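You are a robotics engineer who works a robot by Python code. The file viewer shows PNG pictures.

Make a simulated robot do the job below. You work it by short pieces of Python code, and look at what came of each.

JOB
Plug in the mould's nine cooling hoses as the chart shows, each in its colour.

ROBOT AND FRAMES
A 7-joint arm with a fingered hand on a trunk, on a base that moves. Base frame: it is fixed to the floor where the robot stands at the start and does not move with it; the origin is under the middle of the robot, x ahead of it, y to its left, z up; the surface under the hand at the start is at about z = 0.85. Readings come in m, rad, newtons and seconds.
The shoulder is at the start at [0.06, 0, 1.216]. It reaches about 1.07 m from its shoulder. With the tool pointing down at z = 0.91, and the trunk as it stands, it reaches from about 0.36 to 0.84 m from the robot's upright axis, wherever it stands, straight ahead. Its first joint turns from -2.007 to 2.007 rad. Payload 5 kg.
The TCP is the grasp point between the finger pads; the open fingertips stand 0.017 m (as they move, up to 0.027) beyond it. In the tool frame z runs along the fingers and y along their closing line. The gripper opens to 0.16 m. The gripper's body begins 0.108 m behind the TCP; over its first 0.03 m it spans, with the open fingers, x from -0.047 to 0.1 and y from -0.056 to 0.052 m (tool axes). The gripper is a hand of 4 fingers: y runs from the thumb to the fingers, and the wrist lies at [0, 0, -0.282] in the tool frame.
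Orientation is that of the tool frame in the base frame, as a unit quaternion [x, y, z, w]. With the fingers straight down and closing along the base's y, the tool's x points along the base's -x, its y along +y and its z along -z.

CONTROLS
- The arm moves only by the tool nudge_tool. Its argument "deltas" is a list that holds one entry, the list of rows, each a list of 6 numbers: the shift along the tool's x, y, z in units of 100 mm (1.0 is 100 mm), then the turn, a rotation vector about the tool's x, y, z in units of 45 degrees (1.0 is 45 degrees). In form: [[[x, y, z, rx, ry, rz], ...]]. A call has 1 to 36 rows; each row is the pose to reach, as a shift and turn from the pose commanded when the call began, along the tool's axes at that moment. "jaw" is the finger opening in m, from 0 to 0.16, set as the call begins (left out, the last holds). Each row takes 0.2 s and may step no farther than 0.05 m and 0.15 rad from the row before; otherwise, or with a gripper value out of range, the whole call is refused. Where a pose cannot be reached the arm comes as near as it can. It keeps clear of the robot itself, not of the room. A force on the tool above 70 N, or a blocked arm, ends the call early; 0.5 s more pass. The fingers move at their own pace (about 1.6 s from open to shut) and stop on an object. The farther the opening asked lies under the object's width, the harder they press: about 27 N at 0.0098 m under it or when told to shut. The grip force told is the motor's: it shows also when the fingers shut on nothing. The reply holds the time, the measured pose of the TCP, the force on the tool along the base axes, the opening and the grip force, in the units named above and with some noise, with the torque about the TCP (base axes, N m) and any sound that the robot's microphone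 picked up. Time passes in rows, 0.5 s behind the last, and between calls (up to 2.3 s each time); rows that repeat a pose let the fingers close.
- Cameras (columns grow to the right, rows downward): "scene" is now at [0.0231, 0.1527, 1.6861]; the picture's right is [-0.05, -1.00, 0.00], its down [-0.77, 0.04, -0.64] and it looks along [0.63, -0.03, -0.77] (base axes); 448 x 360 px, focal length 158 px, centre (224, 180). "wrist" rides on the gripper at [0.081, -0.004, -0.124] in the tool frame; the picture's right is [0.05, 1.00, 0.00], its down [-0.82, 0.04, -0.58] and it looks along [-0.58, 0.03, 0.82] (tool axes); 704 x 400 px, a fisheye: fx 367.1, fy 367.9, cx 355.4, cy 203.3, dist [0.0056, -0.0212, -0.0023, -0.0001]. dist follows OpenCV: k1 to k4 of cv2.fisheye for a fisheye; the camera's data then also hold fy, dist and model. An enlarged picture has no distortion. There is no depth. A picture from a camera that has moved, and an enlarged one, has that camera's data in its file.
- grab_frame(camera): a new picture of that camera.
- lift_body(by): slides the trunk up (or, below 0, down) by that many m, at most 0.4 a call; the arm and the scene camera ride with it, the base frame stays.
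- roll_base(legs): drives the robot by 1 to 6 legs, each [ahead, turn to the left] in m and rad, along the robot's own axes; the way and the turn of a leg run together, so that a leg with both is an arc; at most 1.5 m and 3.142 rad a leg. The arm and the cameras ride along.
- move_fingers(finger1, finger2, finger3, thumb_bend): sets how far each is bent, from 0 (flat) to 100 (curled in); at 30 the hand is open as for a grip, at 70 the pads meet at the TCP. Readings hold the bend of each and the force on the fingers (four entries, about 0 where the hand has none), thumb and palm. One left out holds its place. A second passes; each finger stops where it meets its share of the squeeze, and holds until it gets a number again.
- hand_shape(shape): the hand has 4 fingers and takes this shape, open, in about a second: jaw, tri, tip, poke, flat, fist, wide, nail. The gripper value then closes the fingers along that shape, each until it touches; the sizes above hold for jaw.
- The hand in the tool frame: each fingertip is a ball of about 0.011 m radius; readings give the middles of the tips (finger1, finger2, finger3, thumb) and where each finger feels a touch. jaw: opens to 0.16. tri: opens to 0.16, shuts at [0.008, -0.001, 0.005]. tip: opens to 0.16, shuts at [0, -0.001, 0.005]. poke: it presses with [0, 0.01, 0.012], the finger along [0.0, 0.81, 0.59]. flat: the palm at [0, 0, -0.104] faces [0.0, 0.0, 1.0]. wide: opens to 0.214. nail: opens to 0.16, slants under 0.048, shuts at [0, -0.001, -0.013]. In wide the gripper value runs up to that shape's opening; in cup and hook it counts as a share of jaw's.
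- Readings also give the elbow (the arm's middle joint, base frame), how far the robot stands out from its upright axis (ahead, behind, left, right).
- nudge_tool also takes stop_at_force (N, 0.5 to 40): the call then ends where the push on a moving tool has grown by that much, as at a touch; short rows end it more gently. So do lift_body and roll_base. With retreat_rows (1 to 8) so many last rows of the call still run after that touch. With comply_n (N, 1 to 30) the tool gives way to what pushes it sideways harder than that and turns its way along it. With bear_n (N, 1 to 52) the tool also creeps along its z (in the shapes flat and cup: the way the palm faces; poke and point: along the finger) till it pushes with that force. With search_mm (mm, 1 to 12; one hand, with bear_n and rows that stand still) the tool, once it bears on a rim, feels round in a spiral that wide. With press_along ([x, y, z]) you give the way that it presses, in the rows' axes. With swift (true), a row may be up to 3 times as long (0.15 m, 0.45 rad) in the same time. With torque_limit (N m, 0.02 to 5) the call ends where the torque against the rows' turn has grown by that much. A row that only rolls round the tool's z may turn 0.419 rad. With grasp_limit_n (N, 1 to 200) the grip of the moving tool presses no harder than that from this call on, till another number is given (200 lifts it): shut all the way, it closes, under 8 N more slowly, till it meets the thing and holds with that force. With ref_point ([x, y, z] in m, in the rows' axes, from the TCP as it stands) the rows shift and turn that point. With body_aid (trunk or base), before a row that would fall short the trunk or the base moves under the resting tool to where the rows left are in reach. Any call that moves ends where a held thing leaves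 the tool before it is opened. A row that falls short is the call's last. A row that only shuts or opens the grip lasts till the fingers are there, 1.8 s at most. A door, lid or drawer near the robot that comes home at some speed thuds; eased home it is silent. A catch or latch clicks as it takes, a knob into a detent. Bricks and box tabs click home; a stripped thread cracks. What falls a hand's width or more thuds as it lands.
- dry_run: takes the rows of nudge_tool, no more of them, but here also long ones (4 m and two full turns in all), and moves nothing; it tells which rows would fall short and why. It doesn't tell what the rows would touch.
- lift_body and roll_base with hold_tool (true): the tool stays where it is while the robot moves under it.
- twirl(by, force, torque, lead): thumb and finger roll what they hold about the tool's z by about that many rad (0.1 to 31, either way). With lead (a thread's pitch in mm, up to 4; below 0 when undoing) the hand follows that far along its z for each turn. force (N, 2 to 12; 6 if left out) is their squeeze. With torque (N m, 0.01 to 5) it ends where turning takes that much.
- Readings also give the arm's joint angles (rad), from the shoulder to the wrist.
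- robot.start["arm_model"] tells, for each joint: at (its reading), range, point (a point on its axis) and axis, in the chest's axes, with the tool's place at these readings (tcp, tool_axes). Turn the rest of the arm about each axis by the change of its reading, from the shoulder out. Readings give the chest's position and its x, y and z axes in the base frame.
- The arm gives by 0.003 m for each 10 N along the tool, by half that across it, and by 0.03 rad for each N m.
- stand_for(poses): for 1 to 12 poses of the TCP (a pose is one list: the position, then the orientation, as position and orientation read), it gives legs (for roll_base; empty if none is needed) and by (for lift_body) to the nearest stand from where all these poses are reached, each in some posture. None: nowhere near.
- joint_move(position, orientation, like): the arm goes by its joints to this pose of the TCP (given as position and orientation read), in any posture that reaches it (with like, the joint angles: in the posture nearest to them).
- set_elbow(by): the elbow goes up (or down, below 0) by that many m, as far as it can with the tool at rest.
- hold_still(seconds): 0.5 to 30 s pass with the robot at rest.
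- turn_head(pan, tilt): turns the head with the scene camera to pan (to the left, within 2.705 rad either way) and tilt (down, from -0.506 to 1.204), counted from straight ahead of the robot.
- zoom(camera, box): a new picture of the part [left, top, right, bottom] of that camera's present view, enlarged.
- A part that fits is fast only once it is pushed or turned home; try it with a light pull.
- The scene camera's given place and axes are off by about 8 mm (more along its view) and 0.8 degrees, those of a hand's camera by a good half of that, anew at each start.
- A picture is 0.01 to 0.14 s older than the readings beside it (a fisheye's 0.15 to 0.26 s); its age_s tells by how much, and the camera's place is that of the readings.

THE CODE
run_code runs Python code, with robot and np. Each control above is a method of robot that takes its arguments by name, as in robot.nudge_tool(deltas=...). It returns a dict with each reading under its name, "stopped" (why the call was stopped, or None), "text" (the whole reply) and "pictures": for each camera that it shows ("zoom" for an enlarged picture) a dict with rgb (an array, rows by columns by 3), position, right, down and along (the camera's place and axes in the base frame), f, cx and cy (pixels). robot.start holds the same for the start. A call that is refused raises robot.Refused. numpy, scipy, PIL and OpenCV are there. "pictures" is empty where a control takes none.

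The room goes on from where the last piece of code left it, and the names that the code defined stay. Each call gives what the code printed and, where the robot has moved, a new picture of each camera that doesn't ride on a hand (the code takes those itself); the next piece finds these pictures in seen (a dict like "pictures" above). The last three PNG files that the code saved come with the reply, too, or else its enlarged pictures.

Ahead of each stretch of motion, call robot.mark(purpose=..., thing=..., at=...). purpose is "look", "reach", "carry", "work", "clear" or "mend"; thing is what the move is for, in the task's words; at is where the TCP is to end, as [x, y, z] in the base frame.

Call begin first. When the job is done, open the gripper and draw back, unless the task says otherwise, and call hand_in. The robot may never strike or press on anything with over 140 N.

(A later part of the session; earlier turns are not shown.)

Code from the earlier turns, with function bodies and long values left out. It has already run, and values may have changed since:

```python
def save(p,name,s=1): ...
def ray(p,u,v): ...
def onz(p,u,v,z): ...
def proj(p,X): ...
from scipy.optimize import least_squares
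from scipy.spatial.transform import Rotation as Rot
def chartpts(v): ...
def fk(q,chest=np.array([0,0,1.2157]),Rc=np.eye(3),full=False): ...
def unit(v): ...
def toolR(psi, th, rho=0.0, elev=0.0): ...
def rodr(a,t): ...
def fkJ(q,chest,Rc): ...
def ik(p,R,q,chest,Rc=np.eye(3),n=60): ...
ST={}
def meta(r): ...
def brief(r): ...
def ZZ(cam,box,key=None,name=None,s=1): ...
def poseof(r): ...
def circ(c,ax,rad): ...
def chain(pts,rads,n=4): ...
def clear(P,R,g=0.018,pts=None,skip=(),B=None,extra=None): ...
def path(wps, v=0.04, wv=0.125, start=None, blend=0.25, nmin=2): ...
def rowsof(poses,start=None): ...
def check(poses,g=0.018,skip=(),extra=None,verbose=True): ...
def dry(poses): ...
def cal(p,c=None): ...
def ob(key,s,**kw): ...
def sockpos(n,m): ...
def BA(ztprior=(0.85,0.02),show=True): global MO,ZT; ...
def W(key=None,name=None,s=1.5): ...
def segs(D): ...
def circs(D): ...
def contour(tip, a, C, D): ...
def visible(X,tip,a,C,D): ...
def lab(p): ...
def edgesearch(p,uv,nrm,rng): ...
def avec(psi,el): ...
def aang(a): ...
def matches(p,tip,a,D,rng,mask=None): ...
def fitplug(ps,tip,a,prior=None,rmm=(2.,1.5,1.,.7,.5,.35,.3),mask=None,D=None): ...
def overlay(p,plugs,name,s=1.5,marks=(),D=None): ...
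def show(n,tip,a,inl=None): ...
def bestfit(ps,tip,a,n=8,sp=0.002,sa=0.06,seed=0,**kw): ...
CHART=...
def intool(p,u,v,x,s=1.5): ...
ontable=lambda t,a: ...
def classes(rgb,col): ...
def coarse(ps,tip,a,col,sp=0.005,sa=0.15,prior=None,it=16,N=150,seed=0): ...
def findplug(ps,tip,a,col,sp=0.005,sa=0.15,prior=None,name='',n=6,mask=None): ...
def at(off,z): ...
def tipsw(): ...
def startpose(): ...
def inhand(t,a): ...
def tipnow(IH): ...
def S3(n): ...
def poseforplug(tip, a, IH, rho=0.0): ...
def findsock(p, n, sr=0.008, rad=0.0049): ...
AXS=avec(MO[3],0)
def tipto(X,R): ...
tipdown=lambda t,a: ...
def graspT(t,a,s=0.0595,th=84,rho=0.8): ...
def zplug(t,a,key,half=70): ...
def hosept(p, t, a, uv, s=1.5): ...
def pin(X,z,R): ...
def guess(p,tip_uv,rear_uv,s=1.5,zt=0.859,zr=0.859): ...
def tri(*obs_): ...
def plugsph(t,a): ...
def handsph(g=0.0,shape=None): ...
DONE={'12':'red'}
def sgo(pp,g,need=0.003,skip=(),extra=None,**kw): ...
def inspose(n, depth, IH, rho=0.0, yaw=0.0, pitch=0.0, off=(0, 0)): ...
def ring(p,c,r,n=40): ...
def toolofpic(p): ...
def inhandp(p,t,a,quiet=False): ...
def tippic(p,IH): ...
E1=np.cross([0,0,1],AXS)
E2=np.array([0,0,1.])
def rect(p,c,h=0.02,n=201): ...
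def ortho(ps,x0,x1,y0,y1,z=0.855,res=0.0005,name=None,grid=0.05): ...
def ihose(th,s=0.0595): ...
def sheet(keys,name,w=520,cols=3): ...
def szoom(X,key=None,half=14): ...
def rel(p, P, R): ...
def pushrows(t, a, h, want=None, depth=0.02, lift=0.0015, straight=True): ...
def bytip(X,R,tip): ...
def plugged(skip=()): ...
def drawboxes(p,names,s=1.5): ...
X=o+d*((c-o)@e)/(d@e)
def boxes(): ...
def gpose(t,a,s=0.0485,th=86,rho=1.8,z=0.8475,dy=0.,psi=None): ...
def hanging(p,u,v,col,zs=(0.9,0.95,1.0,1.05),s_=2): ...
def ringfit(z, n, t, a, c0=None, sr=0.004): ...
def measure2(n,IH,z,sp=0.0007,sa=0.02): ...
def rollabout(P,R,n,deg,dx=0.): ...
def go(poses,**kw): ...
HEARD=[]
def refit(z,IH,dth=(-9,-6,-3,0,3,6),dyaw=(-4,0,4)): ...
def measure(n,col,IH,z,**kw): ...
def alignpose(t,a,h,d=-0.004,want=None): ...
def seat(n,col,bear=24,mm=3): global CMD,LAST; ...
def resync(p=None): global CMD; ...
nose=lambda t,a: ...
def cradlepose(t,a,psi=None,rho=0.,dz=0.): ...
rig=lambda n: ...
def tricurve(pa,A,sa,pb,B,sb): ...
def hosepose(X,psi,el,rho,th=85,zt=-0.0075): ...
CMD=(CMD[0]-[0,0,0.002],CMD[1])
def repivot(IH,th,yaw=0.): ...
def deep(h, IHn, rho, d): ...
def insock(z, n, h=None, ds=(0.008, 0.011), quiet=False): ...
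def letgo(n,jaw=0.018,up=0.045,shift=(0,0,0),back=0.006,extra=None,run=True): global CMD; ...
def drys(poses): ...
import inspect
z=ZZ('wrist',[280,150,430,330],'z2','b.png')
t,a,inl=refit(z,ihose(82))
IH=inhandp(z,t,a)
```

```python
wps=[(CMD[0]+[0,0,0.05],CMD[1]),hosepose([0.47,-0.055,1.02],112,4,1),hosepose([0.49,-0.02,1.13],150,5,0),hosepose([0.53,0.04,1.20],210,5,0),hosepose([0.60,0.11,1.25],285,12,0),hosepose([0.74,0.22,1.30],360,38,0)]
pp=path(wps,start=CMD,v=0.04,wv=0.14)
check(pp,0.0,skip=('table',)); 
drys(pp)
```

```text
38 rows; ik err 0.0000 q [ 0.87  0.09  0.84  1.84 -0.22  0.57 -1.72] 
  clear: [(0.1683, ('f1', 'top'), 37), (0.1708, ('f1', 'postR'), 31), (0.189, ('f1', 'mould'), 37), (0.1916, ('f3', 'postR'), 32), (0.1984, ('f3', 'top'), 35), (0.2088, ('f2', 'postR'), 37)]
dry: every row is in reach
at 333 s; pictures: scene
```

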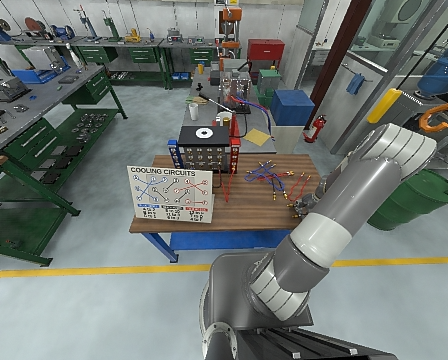

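```python
wps[-1]=hosepose([0.72,0.20,1.30],348,33,0)
pp=path(wps,start=CMD,v=0.04,wv=0.142); print(len(pp))
robot.mark(purpose='carry',thing='black hose to socket 10',at=[float(x) for x in S3('10')-AXS*0.047])
r=go(pp,exact=True); tipsw()
w=W('w125','a.png'); z=ZZ('wrist',[280,150,430,330],'z125')
t,a,inl=refit(z,IH); show('held',t,a,inl); inhandp(z,t,a)
s=szoom(np.array([0.66,0.2,1.1]),'s125',60); save(s,'b.png',1.5)
```

```text
36
t 341.1 pos [0.7276, 0.1994, 1.294] F [-0.1, 0.2, -0.8] T [-0.03, -0.02, 0.02] gap 0.0 gf 26.8 q [0.791, 0.101, 0.794, 1.785, -0.508, 0.764, -1.389] stopped None
  > touch: [-, [-0.0069, 0.0032, -0.0105], -, [-0.008, -0.0063, -0.0103]]
  > joints allow a turn about the tool's z of: [4.363, -1.92]
  err mm [ 2.8 -1.1 -0.1] deg 0.51
[[0.0301, 0.0944, 0.0043], [0.0003, 0.0087, -0.0113], [-0.0307, 0.094, 0.0048], [0.0001, -0.0132, -0.0144]] [0.0, 2.5, 0.0, 0.0, 3.2, 0.1] z [1.2726, 1.3028, 1.3093, 1.3053]
held tip [0.7727 0.1919 1.3309] psi -7.1 el 31.1 inl 94
  in hand: s 0.0604 off [ 0.0003 -0.001   0.0032] theta 83.6 yaw 4.3 tip [-0.0595  0.0021 -0.003 ]
at 345 s; pictures: scene, a.png, b.png
```

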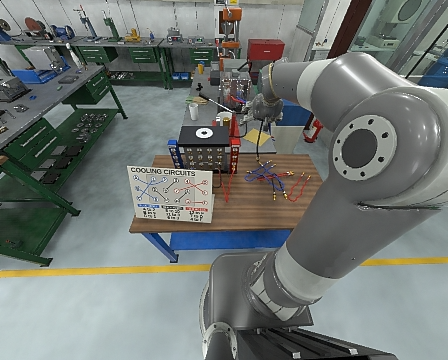

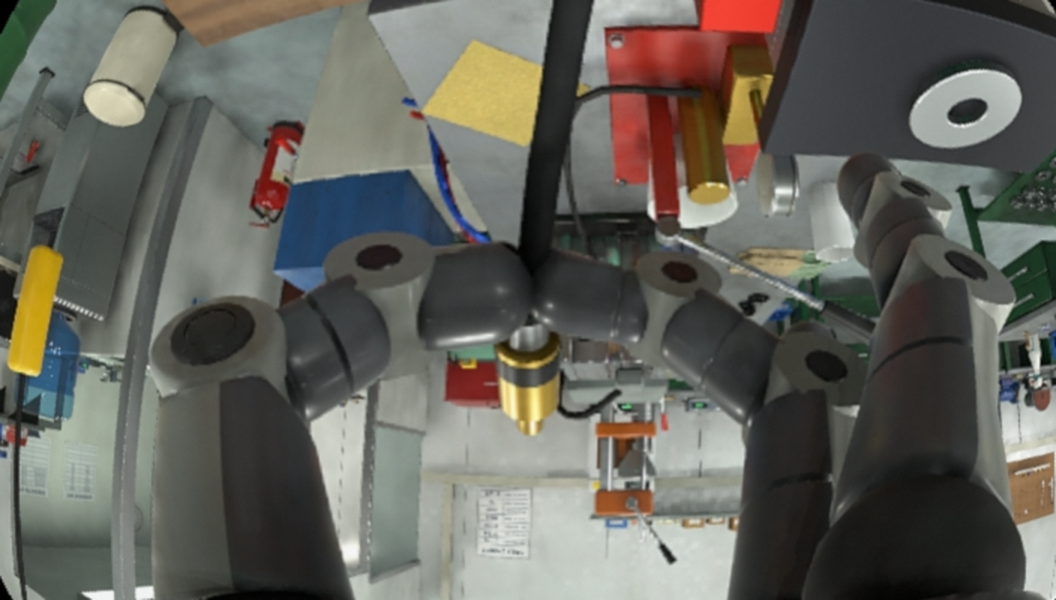

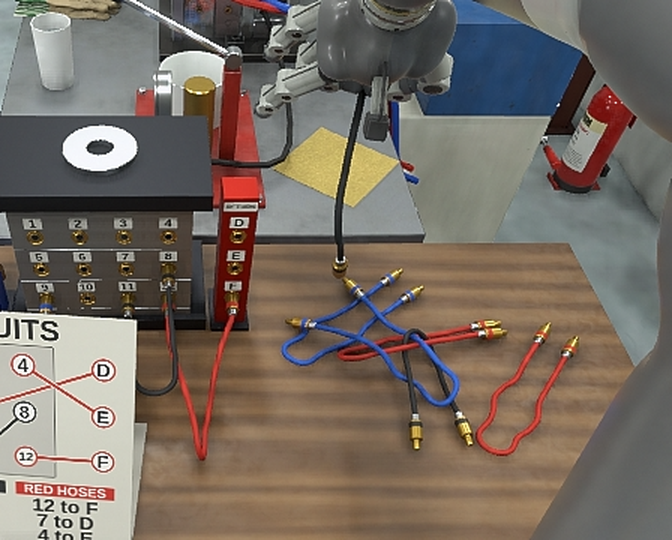

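```python
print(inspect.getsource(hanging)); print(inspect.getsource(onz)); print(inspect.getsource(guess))
s=ST['s125']
for zz in(0.98,1.0,1.02,1.05): print(zz,onz(s,(340/1.5,262/1.5),zz))
X=onz(s,(340/1.5,262/1.5),1.02)
z=szoom(X,'s125z',10); save(z,'a.png',2)
```

```text
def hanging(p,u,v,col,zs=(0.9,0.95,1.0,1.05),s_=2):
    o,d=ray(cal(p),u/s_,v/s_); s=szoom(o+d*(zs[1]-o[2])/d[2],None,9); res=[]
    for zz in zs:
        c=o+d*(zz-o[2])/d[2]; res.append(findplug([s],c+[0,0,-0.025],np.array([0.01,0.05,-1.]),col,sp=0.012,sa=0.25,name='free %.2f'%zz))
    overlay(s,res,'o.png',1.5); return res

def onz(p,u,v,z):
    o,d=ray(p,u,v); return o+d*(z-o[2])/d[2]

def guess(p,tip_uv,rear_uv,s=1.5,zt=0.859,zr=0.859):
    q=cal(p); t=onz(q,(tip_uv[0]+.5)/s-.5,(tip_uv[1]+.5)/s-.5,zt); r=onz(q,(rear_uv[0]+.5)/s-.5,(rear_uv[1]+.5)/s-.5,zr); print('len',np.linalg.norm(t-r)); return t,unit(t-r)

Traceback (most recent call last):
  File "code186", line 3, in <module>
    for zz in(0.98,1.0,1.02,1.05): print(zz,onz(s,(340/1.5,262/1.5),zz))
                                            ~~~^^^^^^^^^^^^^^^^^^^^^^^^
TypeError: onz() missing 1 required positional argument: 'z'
at 345 s; pictures: none, as the robot has not moved
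```

```python
res=hanging(ST['s125'],340,266,'black',zs=(0.98,1.02,1.06),s_=1.5)
```

```text
free 0.98 tip [0.5138 0.2494 1.2542] psi 40.6 el -84.5 inl (20, 468)
free 1.02 tip [0.6389 0.2527 1.1828] psi 79.3 el -11.5 inl (50, 376)
free 1.06 tip [0.6389 0.2527 1.1828] psi 79.3 el -11.5 inl (50, 323)
at 345 s; pictures: o.png
```

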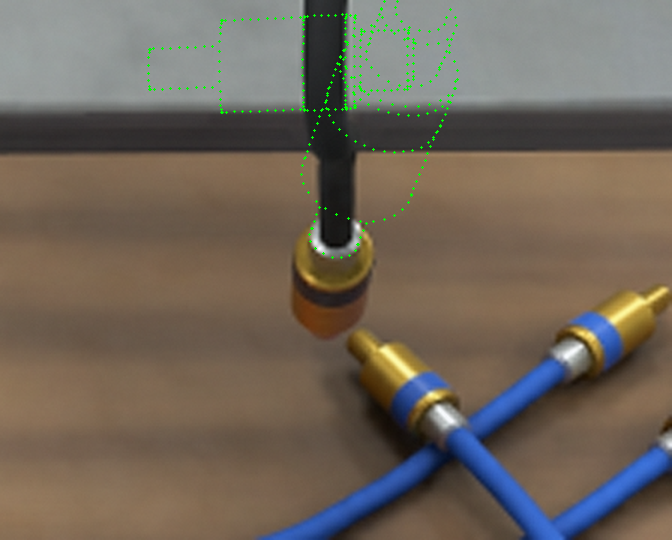

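```python
s=szoom(onz(cal(ST['s125']),340/1.5,266/1.5,1.02),'s125z',7)
o,d=ray(cal(ST['s125']),340/1.5,266/1.5); print(o,d)
res=[]
for zz in(1.0,1.03,1.06):
    c=o+d*(zz-o[2])/d[2]; a0=avec(0.1,np.radians(-69))
    try: res.append(bestfit([s],c+a0*0.028,a0,n=8,sp=0.002,sa=0.08,rmm=(3,2,1.2,1,.7,.5)))
    except Exception as e: print(e)
    show('%.2f'%zz,*res[-1])
overlay(s,[r[:2] for r in res],'a.png',1.5)
```

```text
[0.0618 0.4069 1.6859] [ 0.6963 -0.2452 -0.6746]
1.00 tip [0.7486 0.164  1.0011] psi -34.0 el -73.6 inl 76
1.03 tip [0.7518 0.1632 0.9981] psi -32.0 el -73.7 inl 75
1.06 tip [0.7495 0.1637 1.0002] psi -33.8 el -73.7 inl 74
at 345 s; pictures: a.png
```

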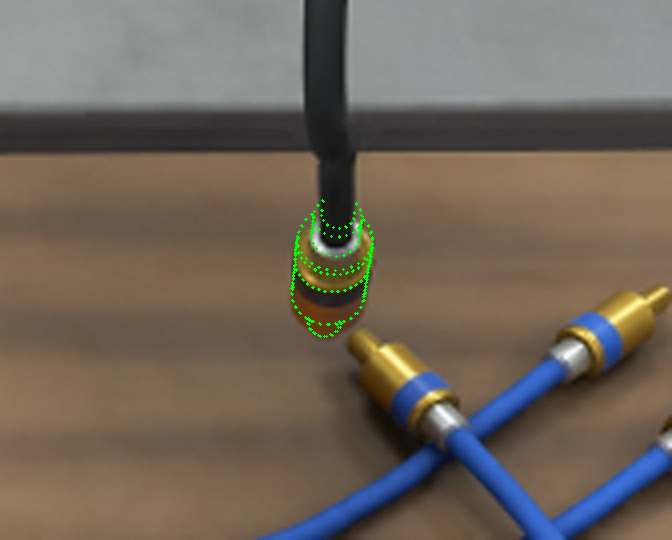

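```python
wps=[hosepose([0.70,0.36,1.325],0,35,0),hosepose([0.68,0.62,1.32],35,35,0),hosepose([0.665,0.745,1.25],68,33,0),hosepose([0.675,0.745,1.155],68,30,0)]
pp=path(wps,start=CMD,v=0.035,wv=0.12)
check(pp,0.0); drys(pp)
wps2=[hosepose([0.70,0.70,1.10],55,22,0),hosepose([0.715,0.62,1.03],25,8,0),hosepose([0.715,0.54,0.975],5,0,0)]
pp2=path(wps2,start=pp[-1],v=0.03,wv=0.12)
check(pp+pp2,0.0,extra=plugged())
```

```text
22 rows; ik err 0.0002 q [ 0.06  0.83  1.06  1.44 -0.83  0.81 -1.97] 
  clear: [(0.0184, ('f1', 'chart'), 21), (0.039, ('f3', 'chart'), 21), (0.0492, ('f2', 'chart'), 21), (0.053, ('f1', 'gusL'), 21), (0.0742, ('cam', 'chart'), 21), (0.0779, ('th', 'chart'), 21)]
dry: every row is in reach
35 rows; ik err 0.0002 q [-0.11  0.89  0.54  1.38 -0.86  1.11 -1.16] 
  clear: [(-0.0082, ('f1', 'chart'), 24), (0.0085, ('cam', 'chart'), 30), (0.011, ('f3', 'chart'), 24), (0.0292, ('palm', 'top'), 34), (0.0301, ('f2', 'chart'), 25), (0.0332, ('f1', 'gusL'), 24)]
at 345 s; pictures: scene
```

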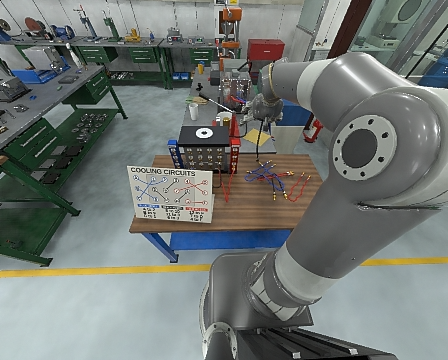

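```python
wps=[hosepose([0.70,0.36,1.325],0,35,0),hosepose([0.68,0.62,1.32],35,35,0),hosepose([0.675,0.755,1.25],62,30,0),hosepose([0.685,0.76,1.155],62,25,0)]
pp=path(wps,start=CMD,v=0.035,wv=0.12)
wps2=[hosepose([0.725,0.72,1.11],45,14,0),hosepose([0.728,0.63,1.04],20,3,0),hosepose([0.722,0.54,0.975],3,0,0)]
pp2=path(wps2,start=pp[-1],v=0.03,wv=0.12)
o=check(pp+pp2,0.0,extra=plugged())
if o[0][0]>0.008:
    r=go(pp,exact=True)
    w=W('w126','a.png'); s=szoom(np.array([0.68,0.72,1.0]),'s126',45); save(s,'b.png',1.5)
```

```text
34 rows; ik err 0.0002 q [-0.09  0.91  0.58  1.34 -0.91  1.14 -1.13] 
  clear: [(-0.0091, ('f1', 'chart'), 22), (0.0221, ('cam', 'chart'), 31), (0.0221, ('palm', 'top'), 33), (0.0232, ('th', 'top'), 26), (0.0276, ('f3', 'chart'), 22), (0.0306, ('f3', 'top'), 33)]
at 345 s; pictures: none, as the robot has not moved
```

```python
wps=[hosepose([0.70,0.36,1.325],0,35,5),hosepose([0.68,0.62,1.32],32,33,18),hosepose([0.68,0.75,1.25],55,30,30),hosepose([0.688,0.755,1.14],55,28,30)]
pp=path(wps,start=CMD,v=0.035,wv=0.12)
wps2=[hosepose([0.715,0.715,1.09],42,16,25),hosepose([0.725,0.63,1.035],20,4,12),hosepose([0.722,0.54,0.975],3,0,0)]
pp2=path(wps2,start=pp[-1],v=0.03,wv=0.12)
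o=check(pp+pp2,0.0,extra=plugged()); drys(pp)
if o[0][0]>0.008:
    r=go(pp,exact=True)
    w=W('w126','a.png'); s=szoom(np.array([0.68,0.72,1.0]),'s126',45); save(s,'b.png',1.5)
```

```text
35 rows; ik err 0.0002 q [-0.23  0.86  0.35  1.34 -0.67  1.08 -1.23] 
  clear: [(0.0014, ('f1', 'chart'), 24), (0.0161, ('th', 'top'), 26), (0.0221, ('palm', 'top'), 34), (0.0232, ('cam', 'chart'), 32), (0.0257, ('th', 'postL'), 25), (0.0302, ('th', 'mould'), 26)]
dry: every row is in reach
at 345 s; pictures: scene
```

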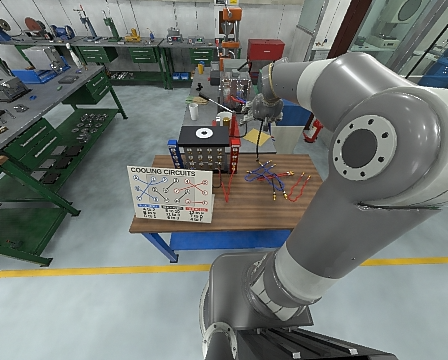

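```python
o=check(pp,0.0,extra=plugged())
if o[0][0]>0.008:
    r=go(pp,exact=True)
    w=W('w126','a.png'); s=szoom(np.array([0.68,0.72,1.0]),'s126',45); save(s,'b.png',1.5)
```

```text
22 rows; ik err 0.0002 q [ 0.01  1.05  1.02  1.11 -0.45  1.14 -2.36] 
  clear: [(0.0356, ('f1', 'chart'), 21), (0.057, ('th', 'postL'), 21), (0.061, ('f2', 'chart'), 21), (0.0658, ('f3', 'chart'), 21), (0.0737, ('cam', 'chart'), 21), (0.0776, ('th', 'top'), 21)]
t 350.4 pos [0.6876, 0.7607, 1.1369] F [0.5, -0.4, -0.9] T [0.0, 0.02, -0.01] gap 0.0 gf 27.2 q [0.016, 1.065, 1.051, 1.087, -0.494, 1.155, -2.34] stopped None
  > touch: [-, [-0.0067, 0.0034, -0.0102], -, [-0.008, -0.0059, -0.0112]]
  > joints allow a turn about the tool's z of: [6.109, -0.698]
  err mm [1.9 0.1 1.6] deg 0.35
at 352 s; pictures: scene, a.png, b.png
```

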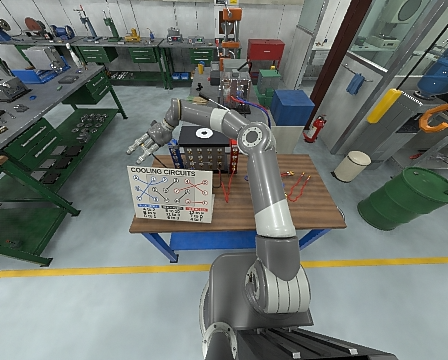

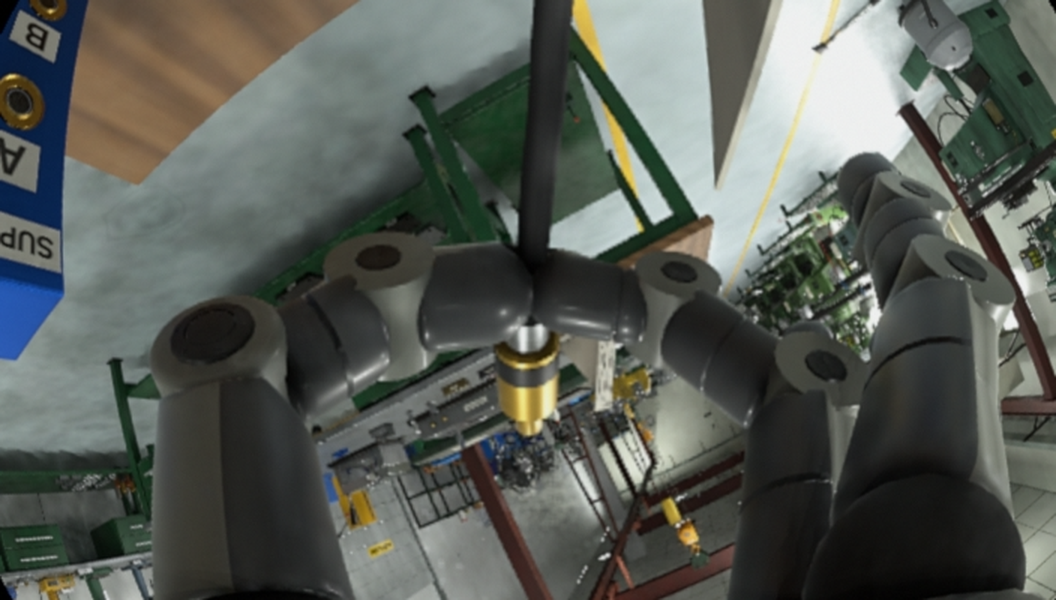

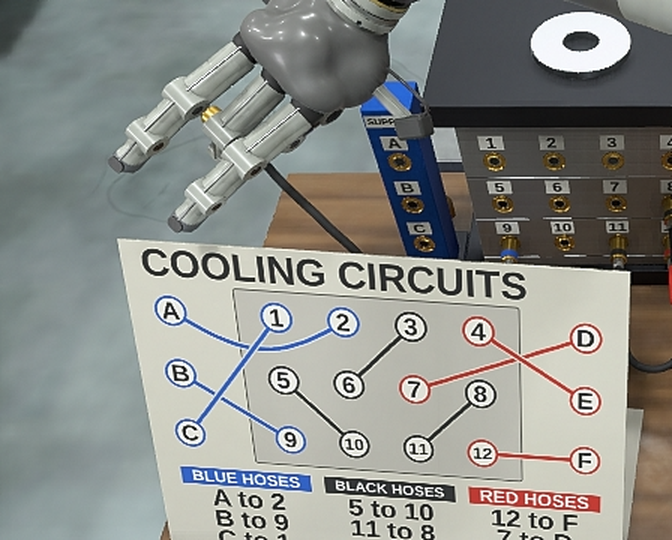

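```python
Ps,Rs=inspose('10',-0.017,ihose(82),-2)
wps2=[hosepose([0.718,0.735,1.095],38,16,28),hosepose([0.722,0.66,1.04],20,5,14),hosepose([0.718,0.56,0.985],5,0,2),(Ps+[0,0,0.03],Rs)]
pp2=path(wps2,start=CMD,v=0.03,wv=0.12)
r=sgo(pp2,0.0,0.007,exact=True)
if r:
    w=W('w127','a.png'); z=ZZ('wrist',[270,150,450,350],'z127','b.png'); t,a,inl=refit(z,IH); show('held',t,a,inl); IH=inhandp(z,t,a)
```

```text
15 rows; ik err 0.0002 q [-0.22  0.86  0.33  1.45 -0.72  0.94 -1.06] 
  clear: [(0.0095, ('f1', 'chart'), 2), (0.0187, ('cam', 'chart'), 10), (0.0204, ('th', 'top'), 4), (0.0242, ('f3', 'p9'), 14), (0.0265, ('th', 'postL'), 3), (0.0267, ('palm', 'top'), 11)]
t 357.4 pos [0.7201, 0.5167, 0.935] F [-0.2, 0.5, -0.8] T [-0.02, 0.01, -0.02] gap 0.0 gf 12.4 q [-0.218, 0.864, 0.325, 1.435, -0.709, 0.949, -1.086] stopped None
  > touch: [-, [-0.0061, 0.0029, -0.0099], -, [-0.0082, -0.0052, -0.0112]]
  > joints allow a turn about the tool's z of: [5.411, -2.094]
  err mm [-0.1 -0.5  1.1] deg 0.63
held tip [0.7823 0.5161 0.9403] psi 1.9 el 0.5 inl 41
  in hand: s 0.0649 off [ 0.0009 -0.0002  0.0076] theta 83.0 yaw 1.8 tip [-0.0635  0.0003  0.0024]
at 358 s; pictures: scene, a.png, b.png
```

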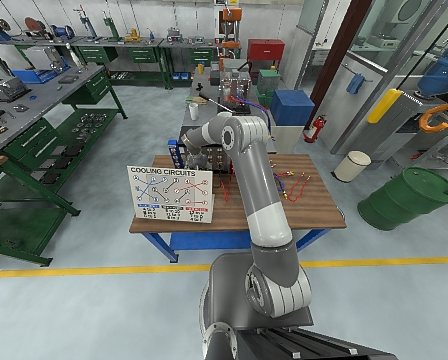

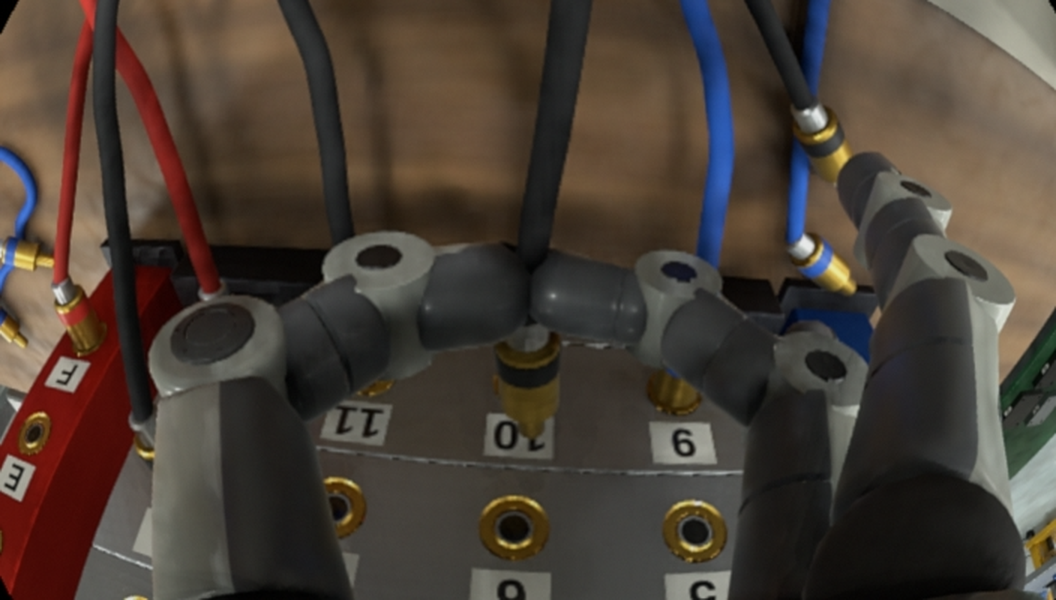

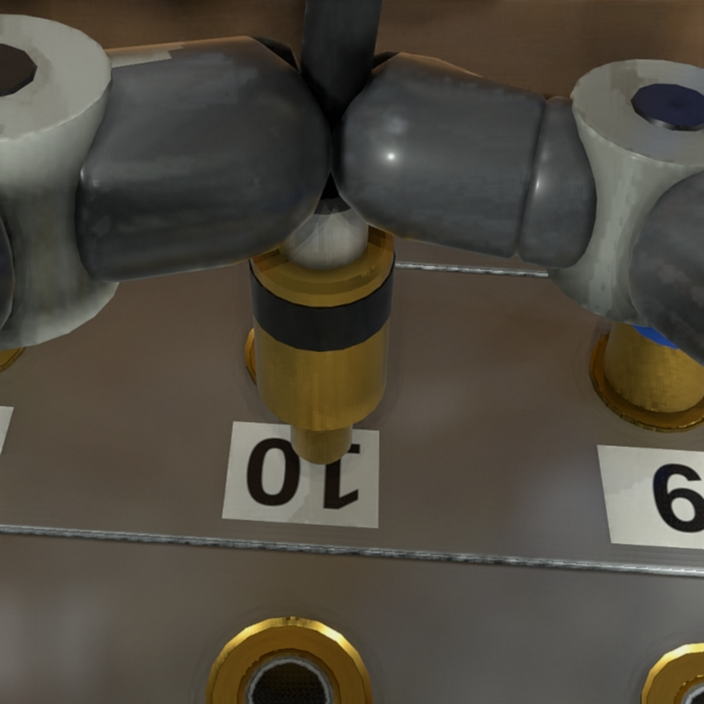

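```python
z=ST['z127']; out=[]
for th in(78,81,84):
    ih=ihose(th,0.0605); t0,a0=tippic(z,ih)
    t,a,inl=bestfit([z],t0,a0,n=6,sp=0.0007,sa=0.02,rmm=(.8,.5,.35,.3,.25)); show('th%d'%th,t,a,inl); inhandp(z,t,a); out.append((t,a,inl))
t,a,inl=max(out,key=lambda o:o[2]); overlay(z,[(t,a)],'b.png',1.3)
```

```text
th78 tip [0.776  0.5139 0.9383] psi -0.5 el -8.0 inl 29
  in hand: s 0.0592 off [0.0002 0.0001 0.0008] theta 74.5 yaw -0.3 tip [-0.0569 -0.0017  0.0036]
th81 tip [0.7786 0.5142 0.9429] psi -0.3 el -0.3 inl 25
  in hand: s 0.0612 off [0.0006 0.0003 0.0041] theta 82.2 yaw -0.4 tip [-0.0601 -0.0016 -0.0006]
th84 tip [0.7748 0.5155 0.9483] psi 1.7 el -0.1 inl 24
  in hand: s 0.0574 off [-0.0001 -0.0006 -0.0009] theta 82.5 yaw 1.6 tip [-0.057  -0.0005 -0.0065]
at 358 s; pictures: b.png
```

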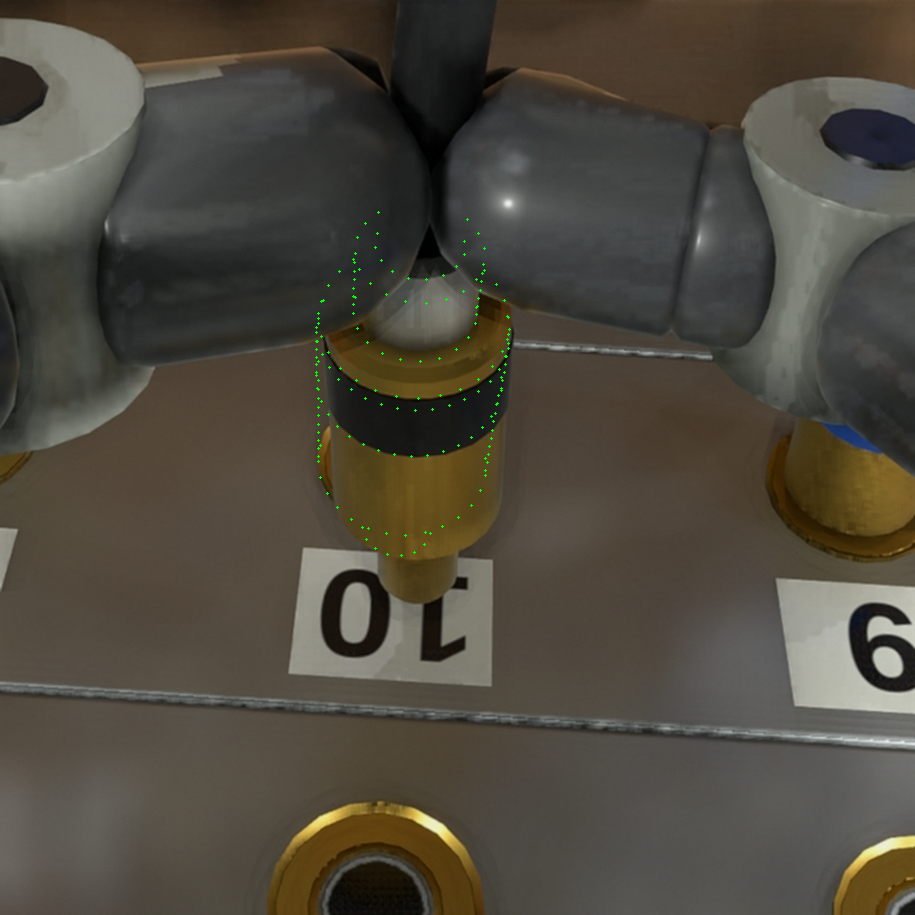

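```python
t5,a5,inl=refit(ST['z125'],ihose(84),dyaw=(0,4)); IH=inhandp(ST['z125'],t5,a5)
t0,a0=tippic(z,IH)
t,a,inl=bestfit([z],t0,a0,n=8,sp=0.0005,sa=0.015,rmm=(.8,.5,.35,.3,.25)); show('',t,a,inl); ih=inhandp(z,t,a)
overlay(z,[(t,a)],'b.png',1.3)
```

```text
in hand: s 0.0604 off [ 0.0003 -0.001   0.0032] theta 83.6 yaw 4.3 tip [-0.0595  0.0021 -0.003 ]
 tip [0.7786 0.5165 0.9433] psi 2.6 el 2.4 inl 76
  in hand: s 0.0610 off [ 0.0006 -0.0005  0.0066] theta 85.0 yaw 2.5 tip [-0.0602  0.0007 -0.001 ]
at 358 s; pictures: b.png
```

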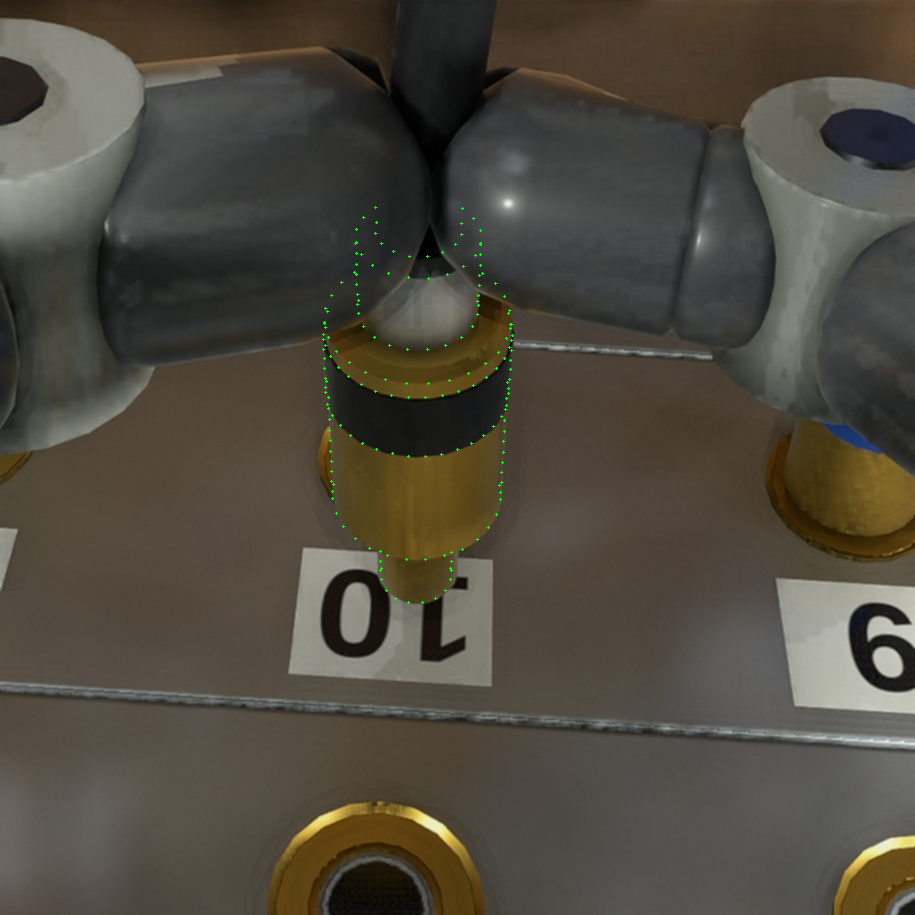

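```python
IH=ih; ex=plugged()
for rho in(-3,-1):
    for yaw,pitch in((0,0),(1.5,1.5),(2.5,2)):
        P,R=inspose('10',0.014,IH,rho,yaw,pitch); print(rho,yaw,pitch,clear(P,R,0.0,extra=ex)[:3], clear(P,R,0.016,extra=ex)[:2])
Ps,Rs=inspose('10',-0.017,IH,-2,1.5,1.5)
pp=path([(Ps,Rs)],start=CMD,v=0.015)
r=sgo(pp,0.0,0.004,exact=True)
z=ZZ('wrist',[270,170,450,350],'z128'); ZLAST=z
t,a,h,ih=measure('10','black',IH,z,dth=(-2,0,2),dyaw=(-1,0,1))
```

```text
-3 0 0 [(0.003, 'f3', 'mould'), (0.0062, 'f3', 'p9'), (0.0062, 'palm', 'mould')] [(0.0021, 'f2', 'p9'), (0.0043, 'f3', 'postL')]
-3 1.5 1.5 [(0.0051, 'f3', 'p9'), (0.0052, 'f3', 'mould'), (0.0091, 'palm', 'mould')] [(0.0026, 'f2', 'p9'), (0.0032, 'th', 'p11')]
-3 2.5 2 [(0.0046, 'f3', 'p9'), (0.0068, 'f3', 'mould'), (0.0086, 'th', 'p11')] [(0.002, 'th', 'p11'), (0.0034, 'f2', 'p9')]
-1 0 0 [(0.003, 'f3', 'mould'), (0.0062, 'palm', 'mould'), (0.0076, 'f3', 'p9')] [(0.0036, 'f2', 'p9'), (0.0042, 'th', 'p11')]
-1 1.5 1.5 [(0.0052, 'f3', 'mould'), (0.0065, 'f3', 'p9'), (0.0088, 'th', 'p11')] [(0.0021, 'th', 'p11'), (0.0039, 'f2', 'p9')]
-1 2.5 2 [(0.006, 'f3', 'p9'), (0.0068, 'f3', 'mould'), (0.0077, 'th', 'p11')] [(0.0008, 'th', 'p11'), (0.0045, 'f2', 'p9')]
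4 rows; ik err 0.0001 q [-0.23  0.91  0.31  1.42 -0.71  0.92 -1.05] 
  clear: [(0.0114, ('f3', 'p9'), 3), (0.0205, ('th', 'p11'), 3), (0.0211, ('f2', 'p9'), 3), (0.0333, ('f3', 'mbase'), 3), (0.0336, ('palm', 'top'), 0), (0.0347, ('f1', 'table'), 3)]
t 359.5 pos [0.7183, 0.515, 0.907] F [0.0, 0.5, -0.1] T [0.03, 0.05, 0.02] gap 0.0 gf 12.0 q [-0.222, 0.916, 0.319, 1.41, -0.703, 0.942, -1.077] stopped None
  > touch: [-, [-0.0082, 0.0028, -0.0083], -, [-0.0078, -0.007, -0.0095]]
  > joints allow a turn about the tool's z of: [5.411, -2.094]
  err mm [-0.3 -1.2  1. ] deg 0.73
held tip [0.7755 0.5148 0.9095] psi 0.3 el -3.9 inl 79
  in hand: s 0.0606 off [ 0.001  -0.0004  0.006 ] theta 80.3 yaw 1.3 tip [-0.0587 -0.0005  0.0032]
  hole off [-0.7 -1.4] ring [-0.8 -1.6] r 5.0 sc 0.75  tip-hole mm [-19.8  -0.3  -3. ]
at 359 s; pictures: scene, o.png
```

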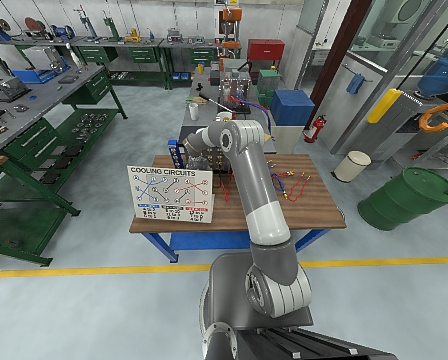

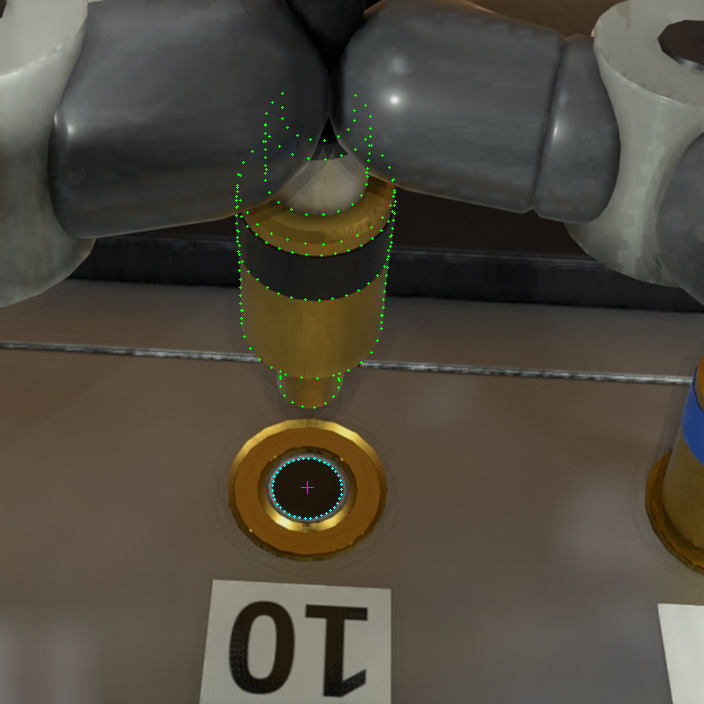

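```python
IH=ih
P,R=alignpose(t,a,h,-0.005,want=avec(np.radians(0.5),0))
pp=path([(P,R)],start=CMD,v=0.01)
r=sgo(pp,0.0,0.004,exact=True)
z=ZZ('wrist',[270,170,450,350],'z129'); ZLAST=z
t,a,h,ih=measure2('10',IH,z)
```

```text
4 rows; ik err 0.0002 q [-0.24  0.91  0.29  1.44 -0.73  0.84 -0.99] 
  clear: [(0.0088, ('f3', 'p9'), 3), (0.012, ('th', 'p11'), 3), (0.0125, ('f2', 'p9'), 3), (0.0212, ('f3', 'mould'), 3), (0.0234, ('f3', 'mbase'), 3), (0.032, ('f1', 'table'), 3)]
t 360.5 pos [0.7337, 0.5173, 0.9065] F [-0.1, -0.2, -0.6] T [0.02, 0.01, 0.02] gap 0.0 gf 12.5 q [-0.239, 0.911, 0.293, 1.426, -0.721, 0.86, -1.009] stopped None
  > touch: [-, [-0.0078, 0.0028, -0.0089], -, [-0.0081, -0.0076, -0.008]]
  > joints allow a turn about the tool's z of: [5.236, -2.094]
  err mm [-0.   1.   1.5] deg 0.75
held tip [0.7919 0.5154 0.912 ] psi 0.2 el -0.3 inl 58
  in hand: s 0.0618 off [ 0.0012 -0.0004  0.007 ] theta 80.0 yaw 1.4 tip [-0.0596 -0.0004  0.0046]
  hole off [0.6 2.2]  tip-hole mm [-3.4 -1.1 -4. ]
at 361 s; pictures: scene, o.png
```

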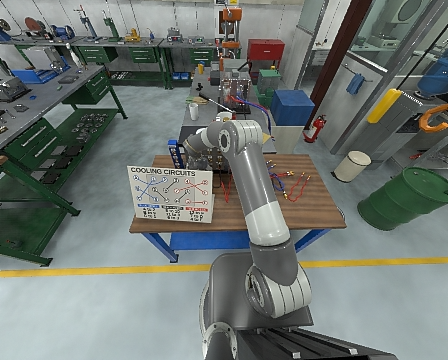

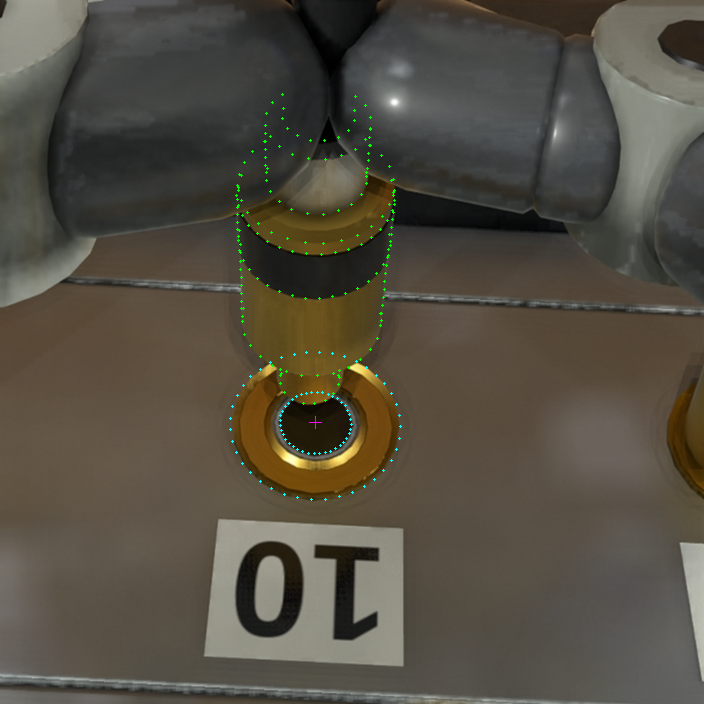

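```python
for i in range(4):
    z=ZZ('wrist',[270,170,450,350]); print(np.round(z['position'],4),np.round(z['along'],4),z.get('age_s'))
    t,a,h,ih=measure2('10',IH,z)
```

```text
[0.6314 0.5174 1.0154] [ 0.7065 -0.0039 -0.7077] 0.174
held tip [0.7919 0.5154 0.912 ] psi 0.2 el -0.3 inl 56
  in hand: s 0.0618 off [ 0.0012 -0.0004  0.007 ] theta 80.0 yaw 1.4 tip [-0.0596 -0.0004  0.0047]
  hole off [0.6 2.2]  tip-hole mm [-3.4 -1.1 -4. ]
[0.6314 0.5174 1.0154] [ 0.7065 -0.0039 -0.7077] 0.174
held tip [0.7919 0.5154 0.912 ] psi 0.2 el -0.3 inl 57
  in hand: s 0.0618 off [ 0.0012 -0.0004  0.007 ] theta 80.0 yaw 1.4 tip [-0.0596 -0.0004  0.0046]
  hole off [0.6 2.2]  tip-hole mm [-3.4 -1.1 -4. ]
[0.6314 0.5174 1.0154] [ 0.7065 -0.0039 -0.7077] 0.174
held tip [0.7918 0.5153 0.9121] psi 0.2 el -0.3 inl 56
  in hand: s 0.0617 off [ 0.0012 -0.0004  0.0069] theta 80.0 yaw 1.4 tip [-0.0596 -0.0004  0.0046]
  hole off [0.6 2.2]  tip-hole mm [-3.5 -1.1 -4. ]
[0.6314 0.5174 1.0154] [ 0.7065 -0.0039 -0.7077] 0.174
held tip [0.7919 0.5153 0.912 ] psi 0.2 el -0.2 inl 57
  in hand: s 0.0618 off [ 0.0012 -0.0004  0.007 ] theta 80.1 yaw 1.4 tip [-0.0597 -0.0004  0.0047]
  hole off [0.6 2.2]  tip-hole mm [-3.4 -1.1 -4. ]
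at 361 s; pictures: o.png
```

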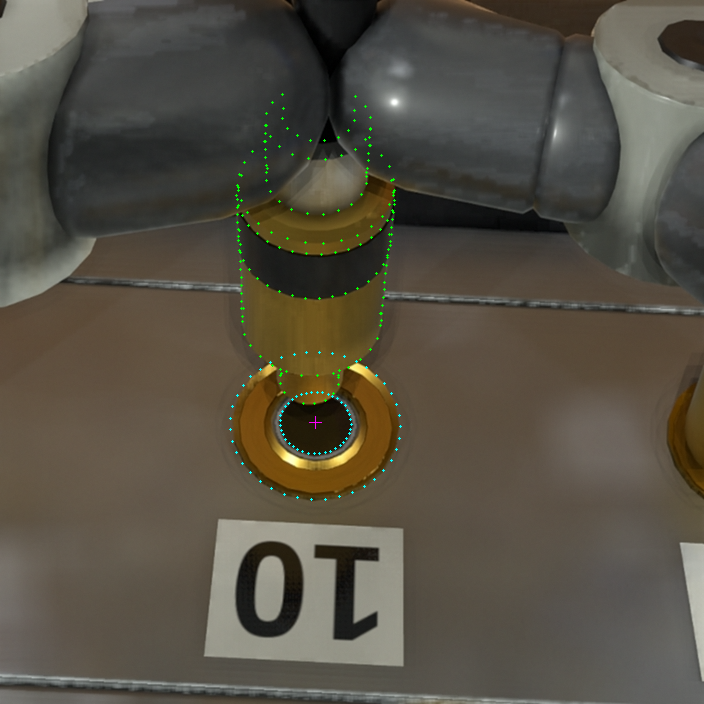

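```python
ALLS=['A','1','2','3','4','D','B','5','6','7','8','E','C','9','10','11','12','F']
def pnp(target=None,hole=None,z=None,verbose=True):
    # refine the wrist camera's pose from the free sockets; returns function mapping picture-frame points to the mould frame
    w=W(); q=cal(w); C=np.array(q['position']); obs=[]
    for n in ALLS:
        if n in DONE or n==target: continue
        d=unit(S3(n)-C)
        if d@q['along']<0.55 or d@AXS<0.55: continue
        u,v=proj(q,S3(n))[0]
        if not(22<u<682 and 22<v<378): continue
        try:
            zz=ZZ('wrist',[max(0,u-45),max(0,v-45),min(704,u+45),min(400,v+45)]); uv,c0,r0,sc=findsock(zz,n)
        except Exception as e: continue
        if verbose: print('   ',n,np.round(c0*1000,1),'r %.1f sc %.2f'%(r0*1000,sc))
        if sc>0.55: obs.append((n,S3(n)+c0[0]*E1+c0[1]*E2,1.))
    if hole is not None: obs.append((target,hole,1.))
    def tf(x,X): return C+x[:3]+Rot.from_rotvec(x[3:]).apply(X-C)
    def res(x):
        o=[]
        for n,X,wt in obs:
            Cn=C+x[:3]; d=tf(x,X)-Cn; Y=Cn+d*((S3(n)-Cn)@AXS)/(d@AXS); o+=[(Y-S3(n))@E1/0.0002,(Y-S3(n))@E2/0.0002]
        return np.r_[o,x[:3]/0.0012,x[3:]/0.005]
    r=least_squares(res,np.zeros(6),loss='soft_l1',x_scale=[.001]*3+[.005]*3); x=r.x
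    print('  pnp',[o[0] for o in obs],'dC',np.round(x[:3]*1000,1),'rot',np.round(np.degrees(x[3:]),2),'res',np.round(r.fun[:-6]*0.2,1))
    return lambda X:tf(x,X)
f=pnp('10',h); print(np.round((f(t)-S3('10'))*1000,1))
```

```text
    B [-3.5  7.4] r 5.1 sc -0.21
    C [-0.9  5. ] r 4.5 sc -0.43
  pnp ['10'] dC [-0.5 -0.4 -1. ] rot [-0.04  0.21 -0.06] res [0. 0.]
[-4.3 -1.1 -3.4]
at 361 s; pictures: 622_zoom.png, 623_zoom.png
```

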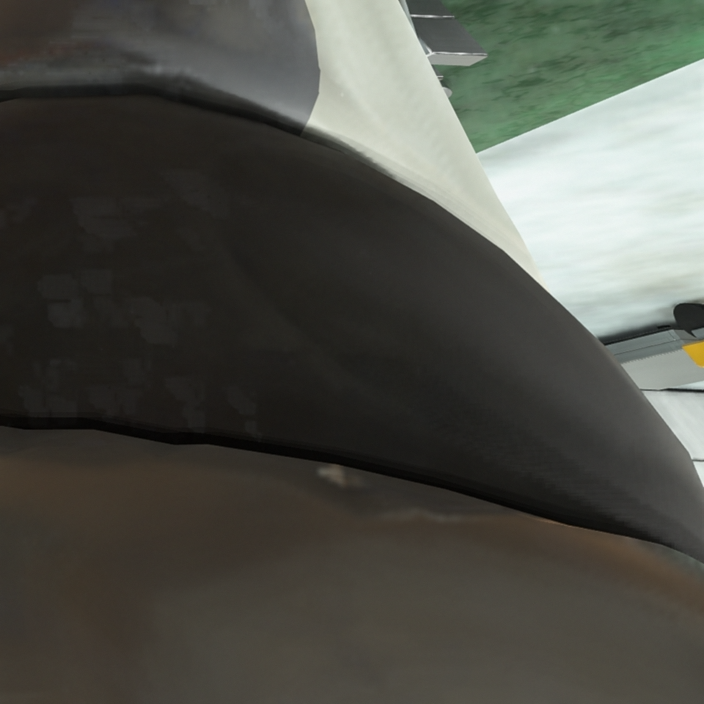

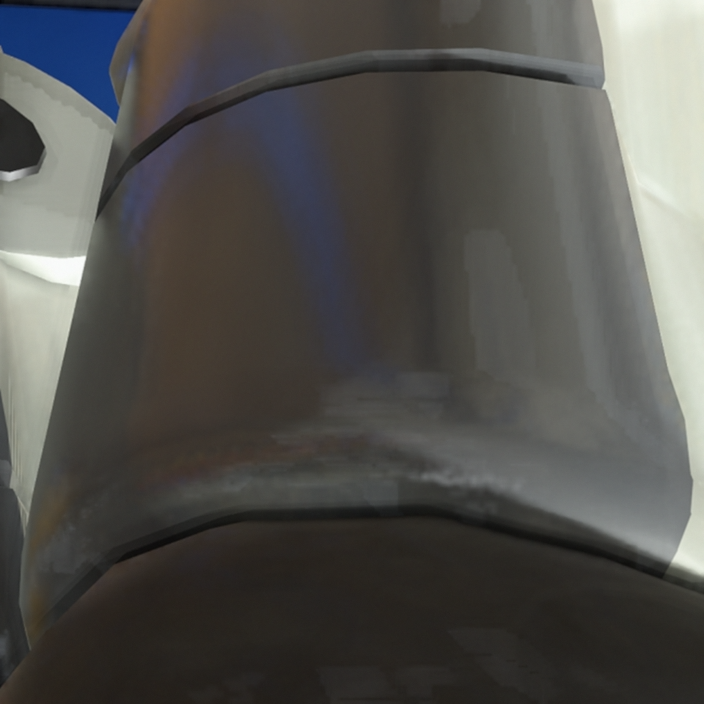

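```python
P0,R0=CMD
r=go([(P0+[0.001,0.001,0.0028],R0),(P0+[0.002,0.001,0.0028],R0)],exact=True,quiet=True)
ok=seat('10','black'); print(ok,HEARD[-2:])
z=ZZ('wrist',[270,170,450,350],'z130','b.png'); w=W('w130','a.png')
```

```text
t 366.8 pos [0.7535, 0.518, 0.9058] F [-5.3, 0.0, 1.3] T [0.03, -0.01, 0.04] gap 0.0 gf 26.6 q [-0.255, 0.922, 0.267, 1.405, -0.733, 0.812, -0.965] stopped stopped in row 3: it sank and bears again, or is held from two sides; the commanded pose is now the measured one
  > mean force: [-6.15, -0.22, -0.47]
  > touch: [-, [-0.0069, 0.0018, -0.0075], [-0.0403, 0.0927, 0.0056], [-0.0079, -0.0059, -0.0071]]
  > joints allow a turn about the tool's z of: [5.236, -2.094]
  > the tool went since the first touch: [0.0102, -0.0004, -0.0023]
  > heard: snap
  > stopped in row 3: it sank and bears again, or is held from two sides; the commanded pose is now the measured one
[[0.03, 0.094, 0.006], [-0.0004, 0.0079, -0.0108], [-0.0303, 0.0945, 0.0036], [0.0009, -0.013, -0.0136]] [0.1, 1.9, 0.4, 0.1, 4.9, 0.1] z [0.8911, 0.9162, 0.9069, 0.9191]
True [(307.4, 'heard: snap')]
at 367 s; pictures: scene, b.png, a.png
```

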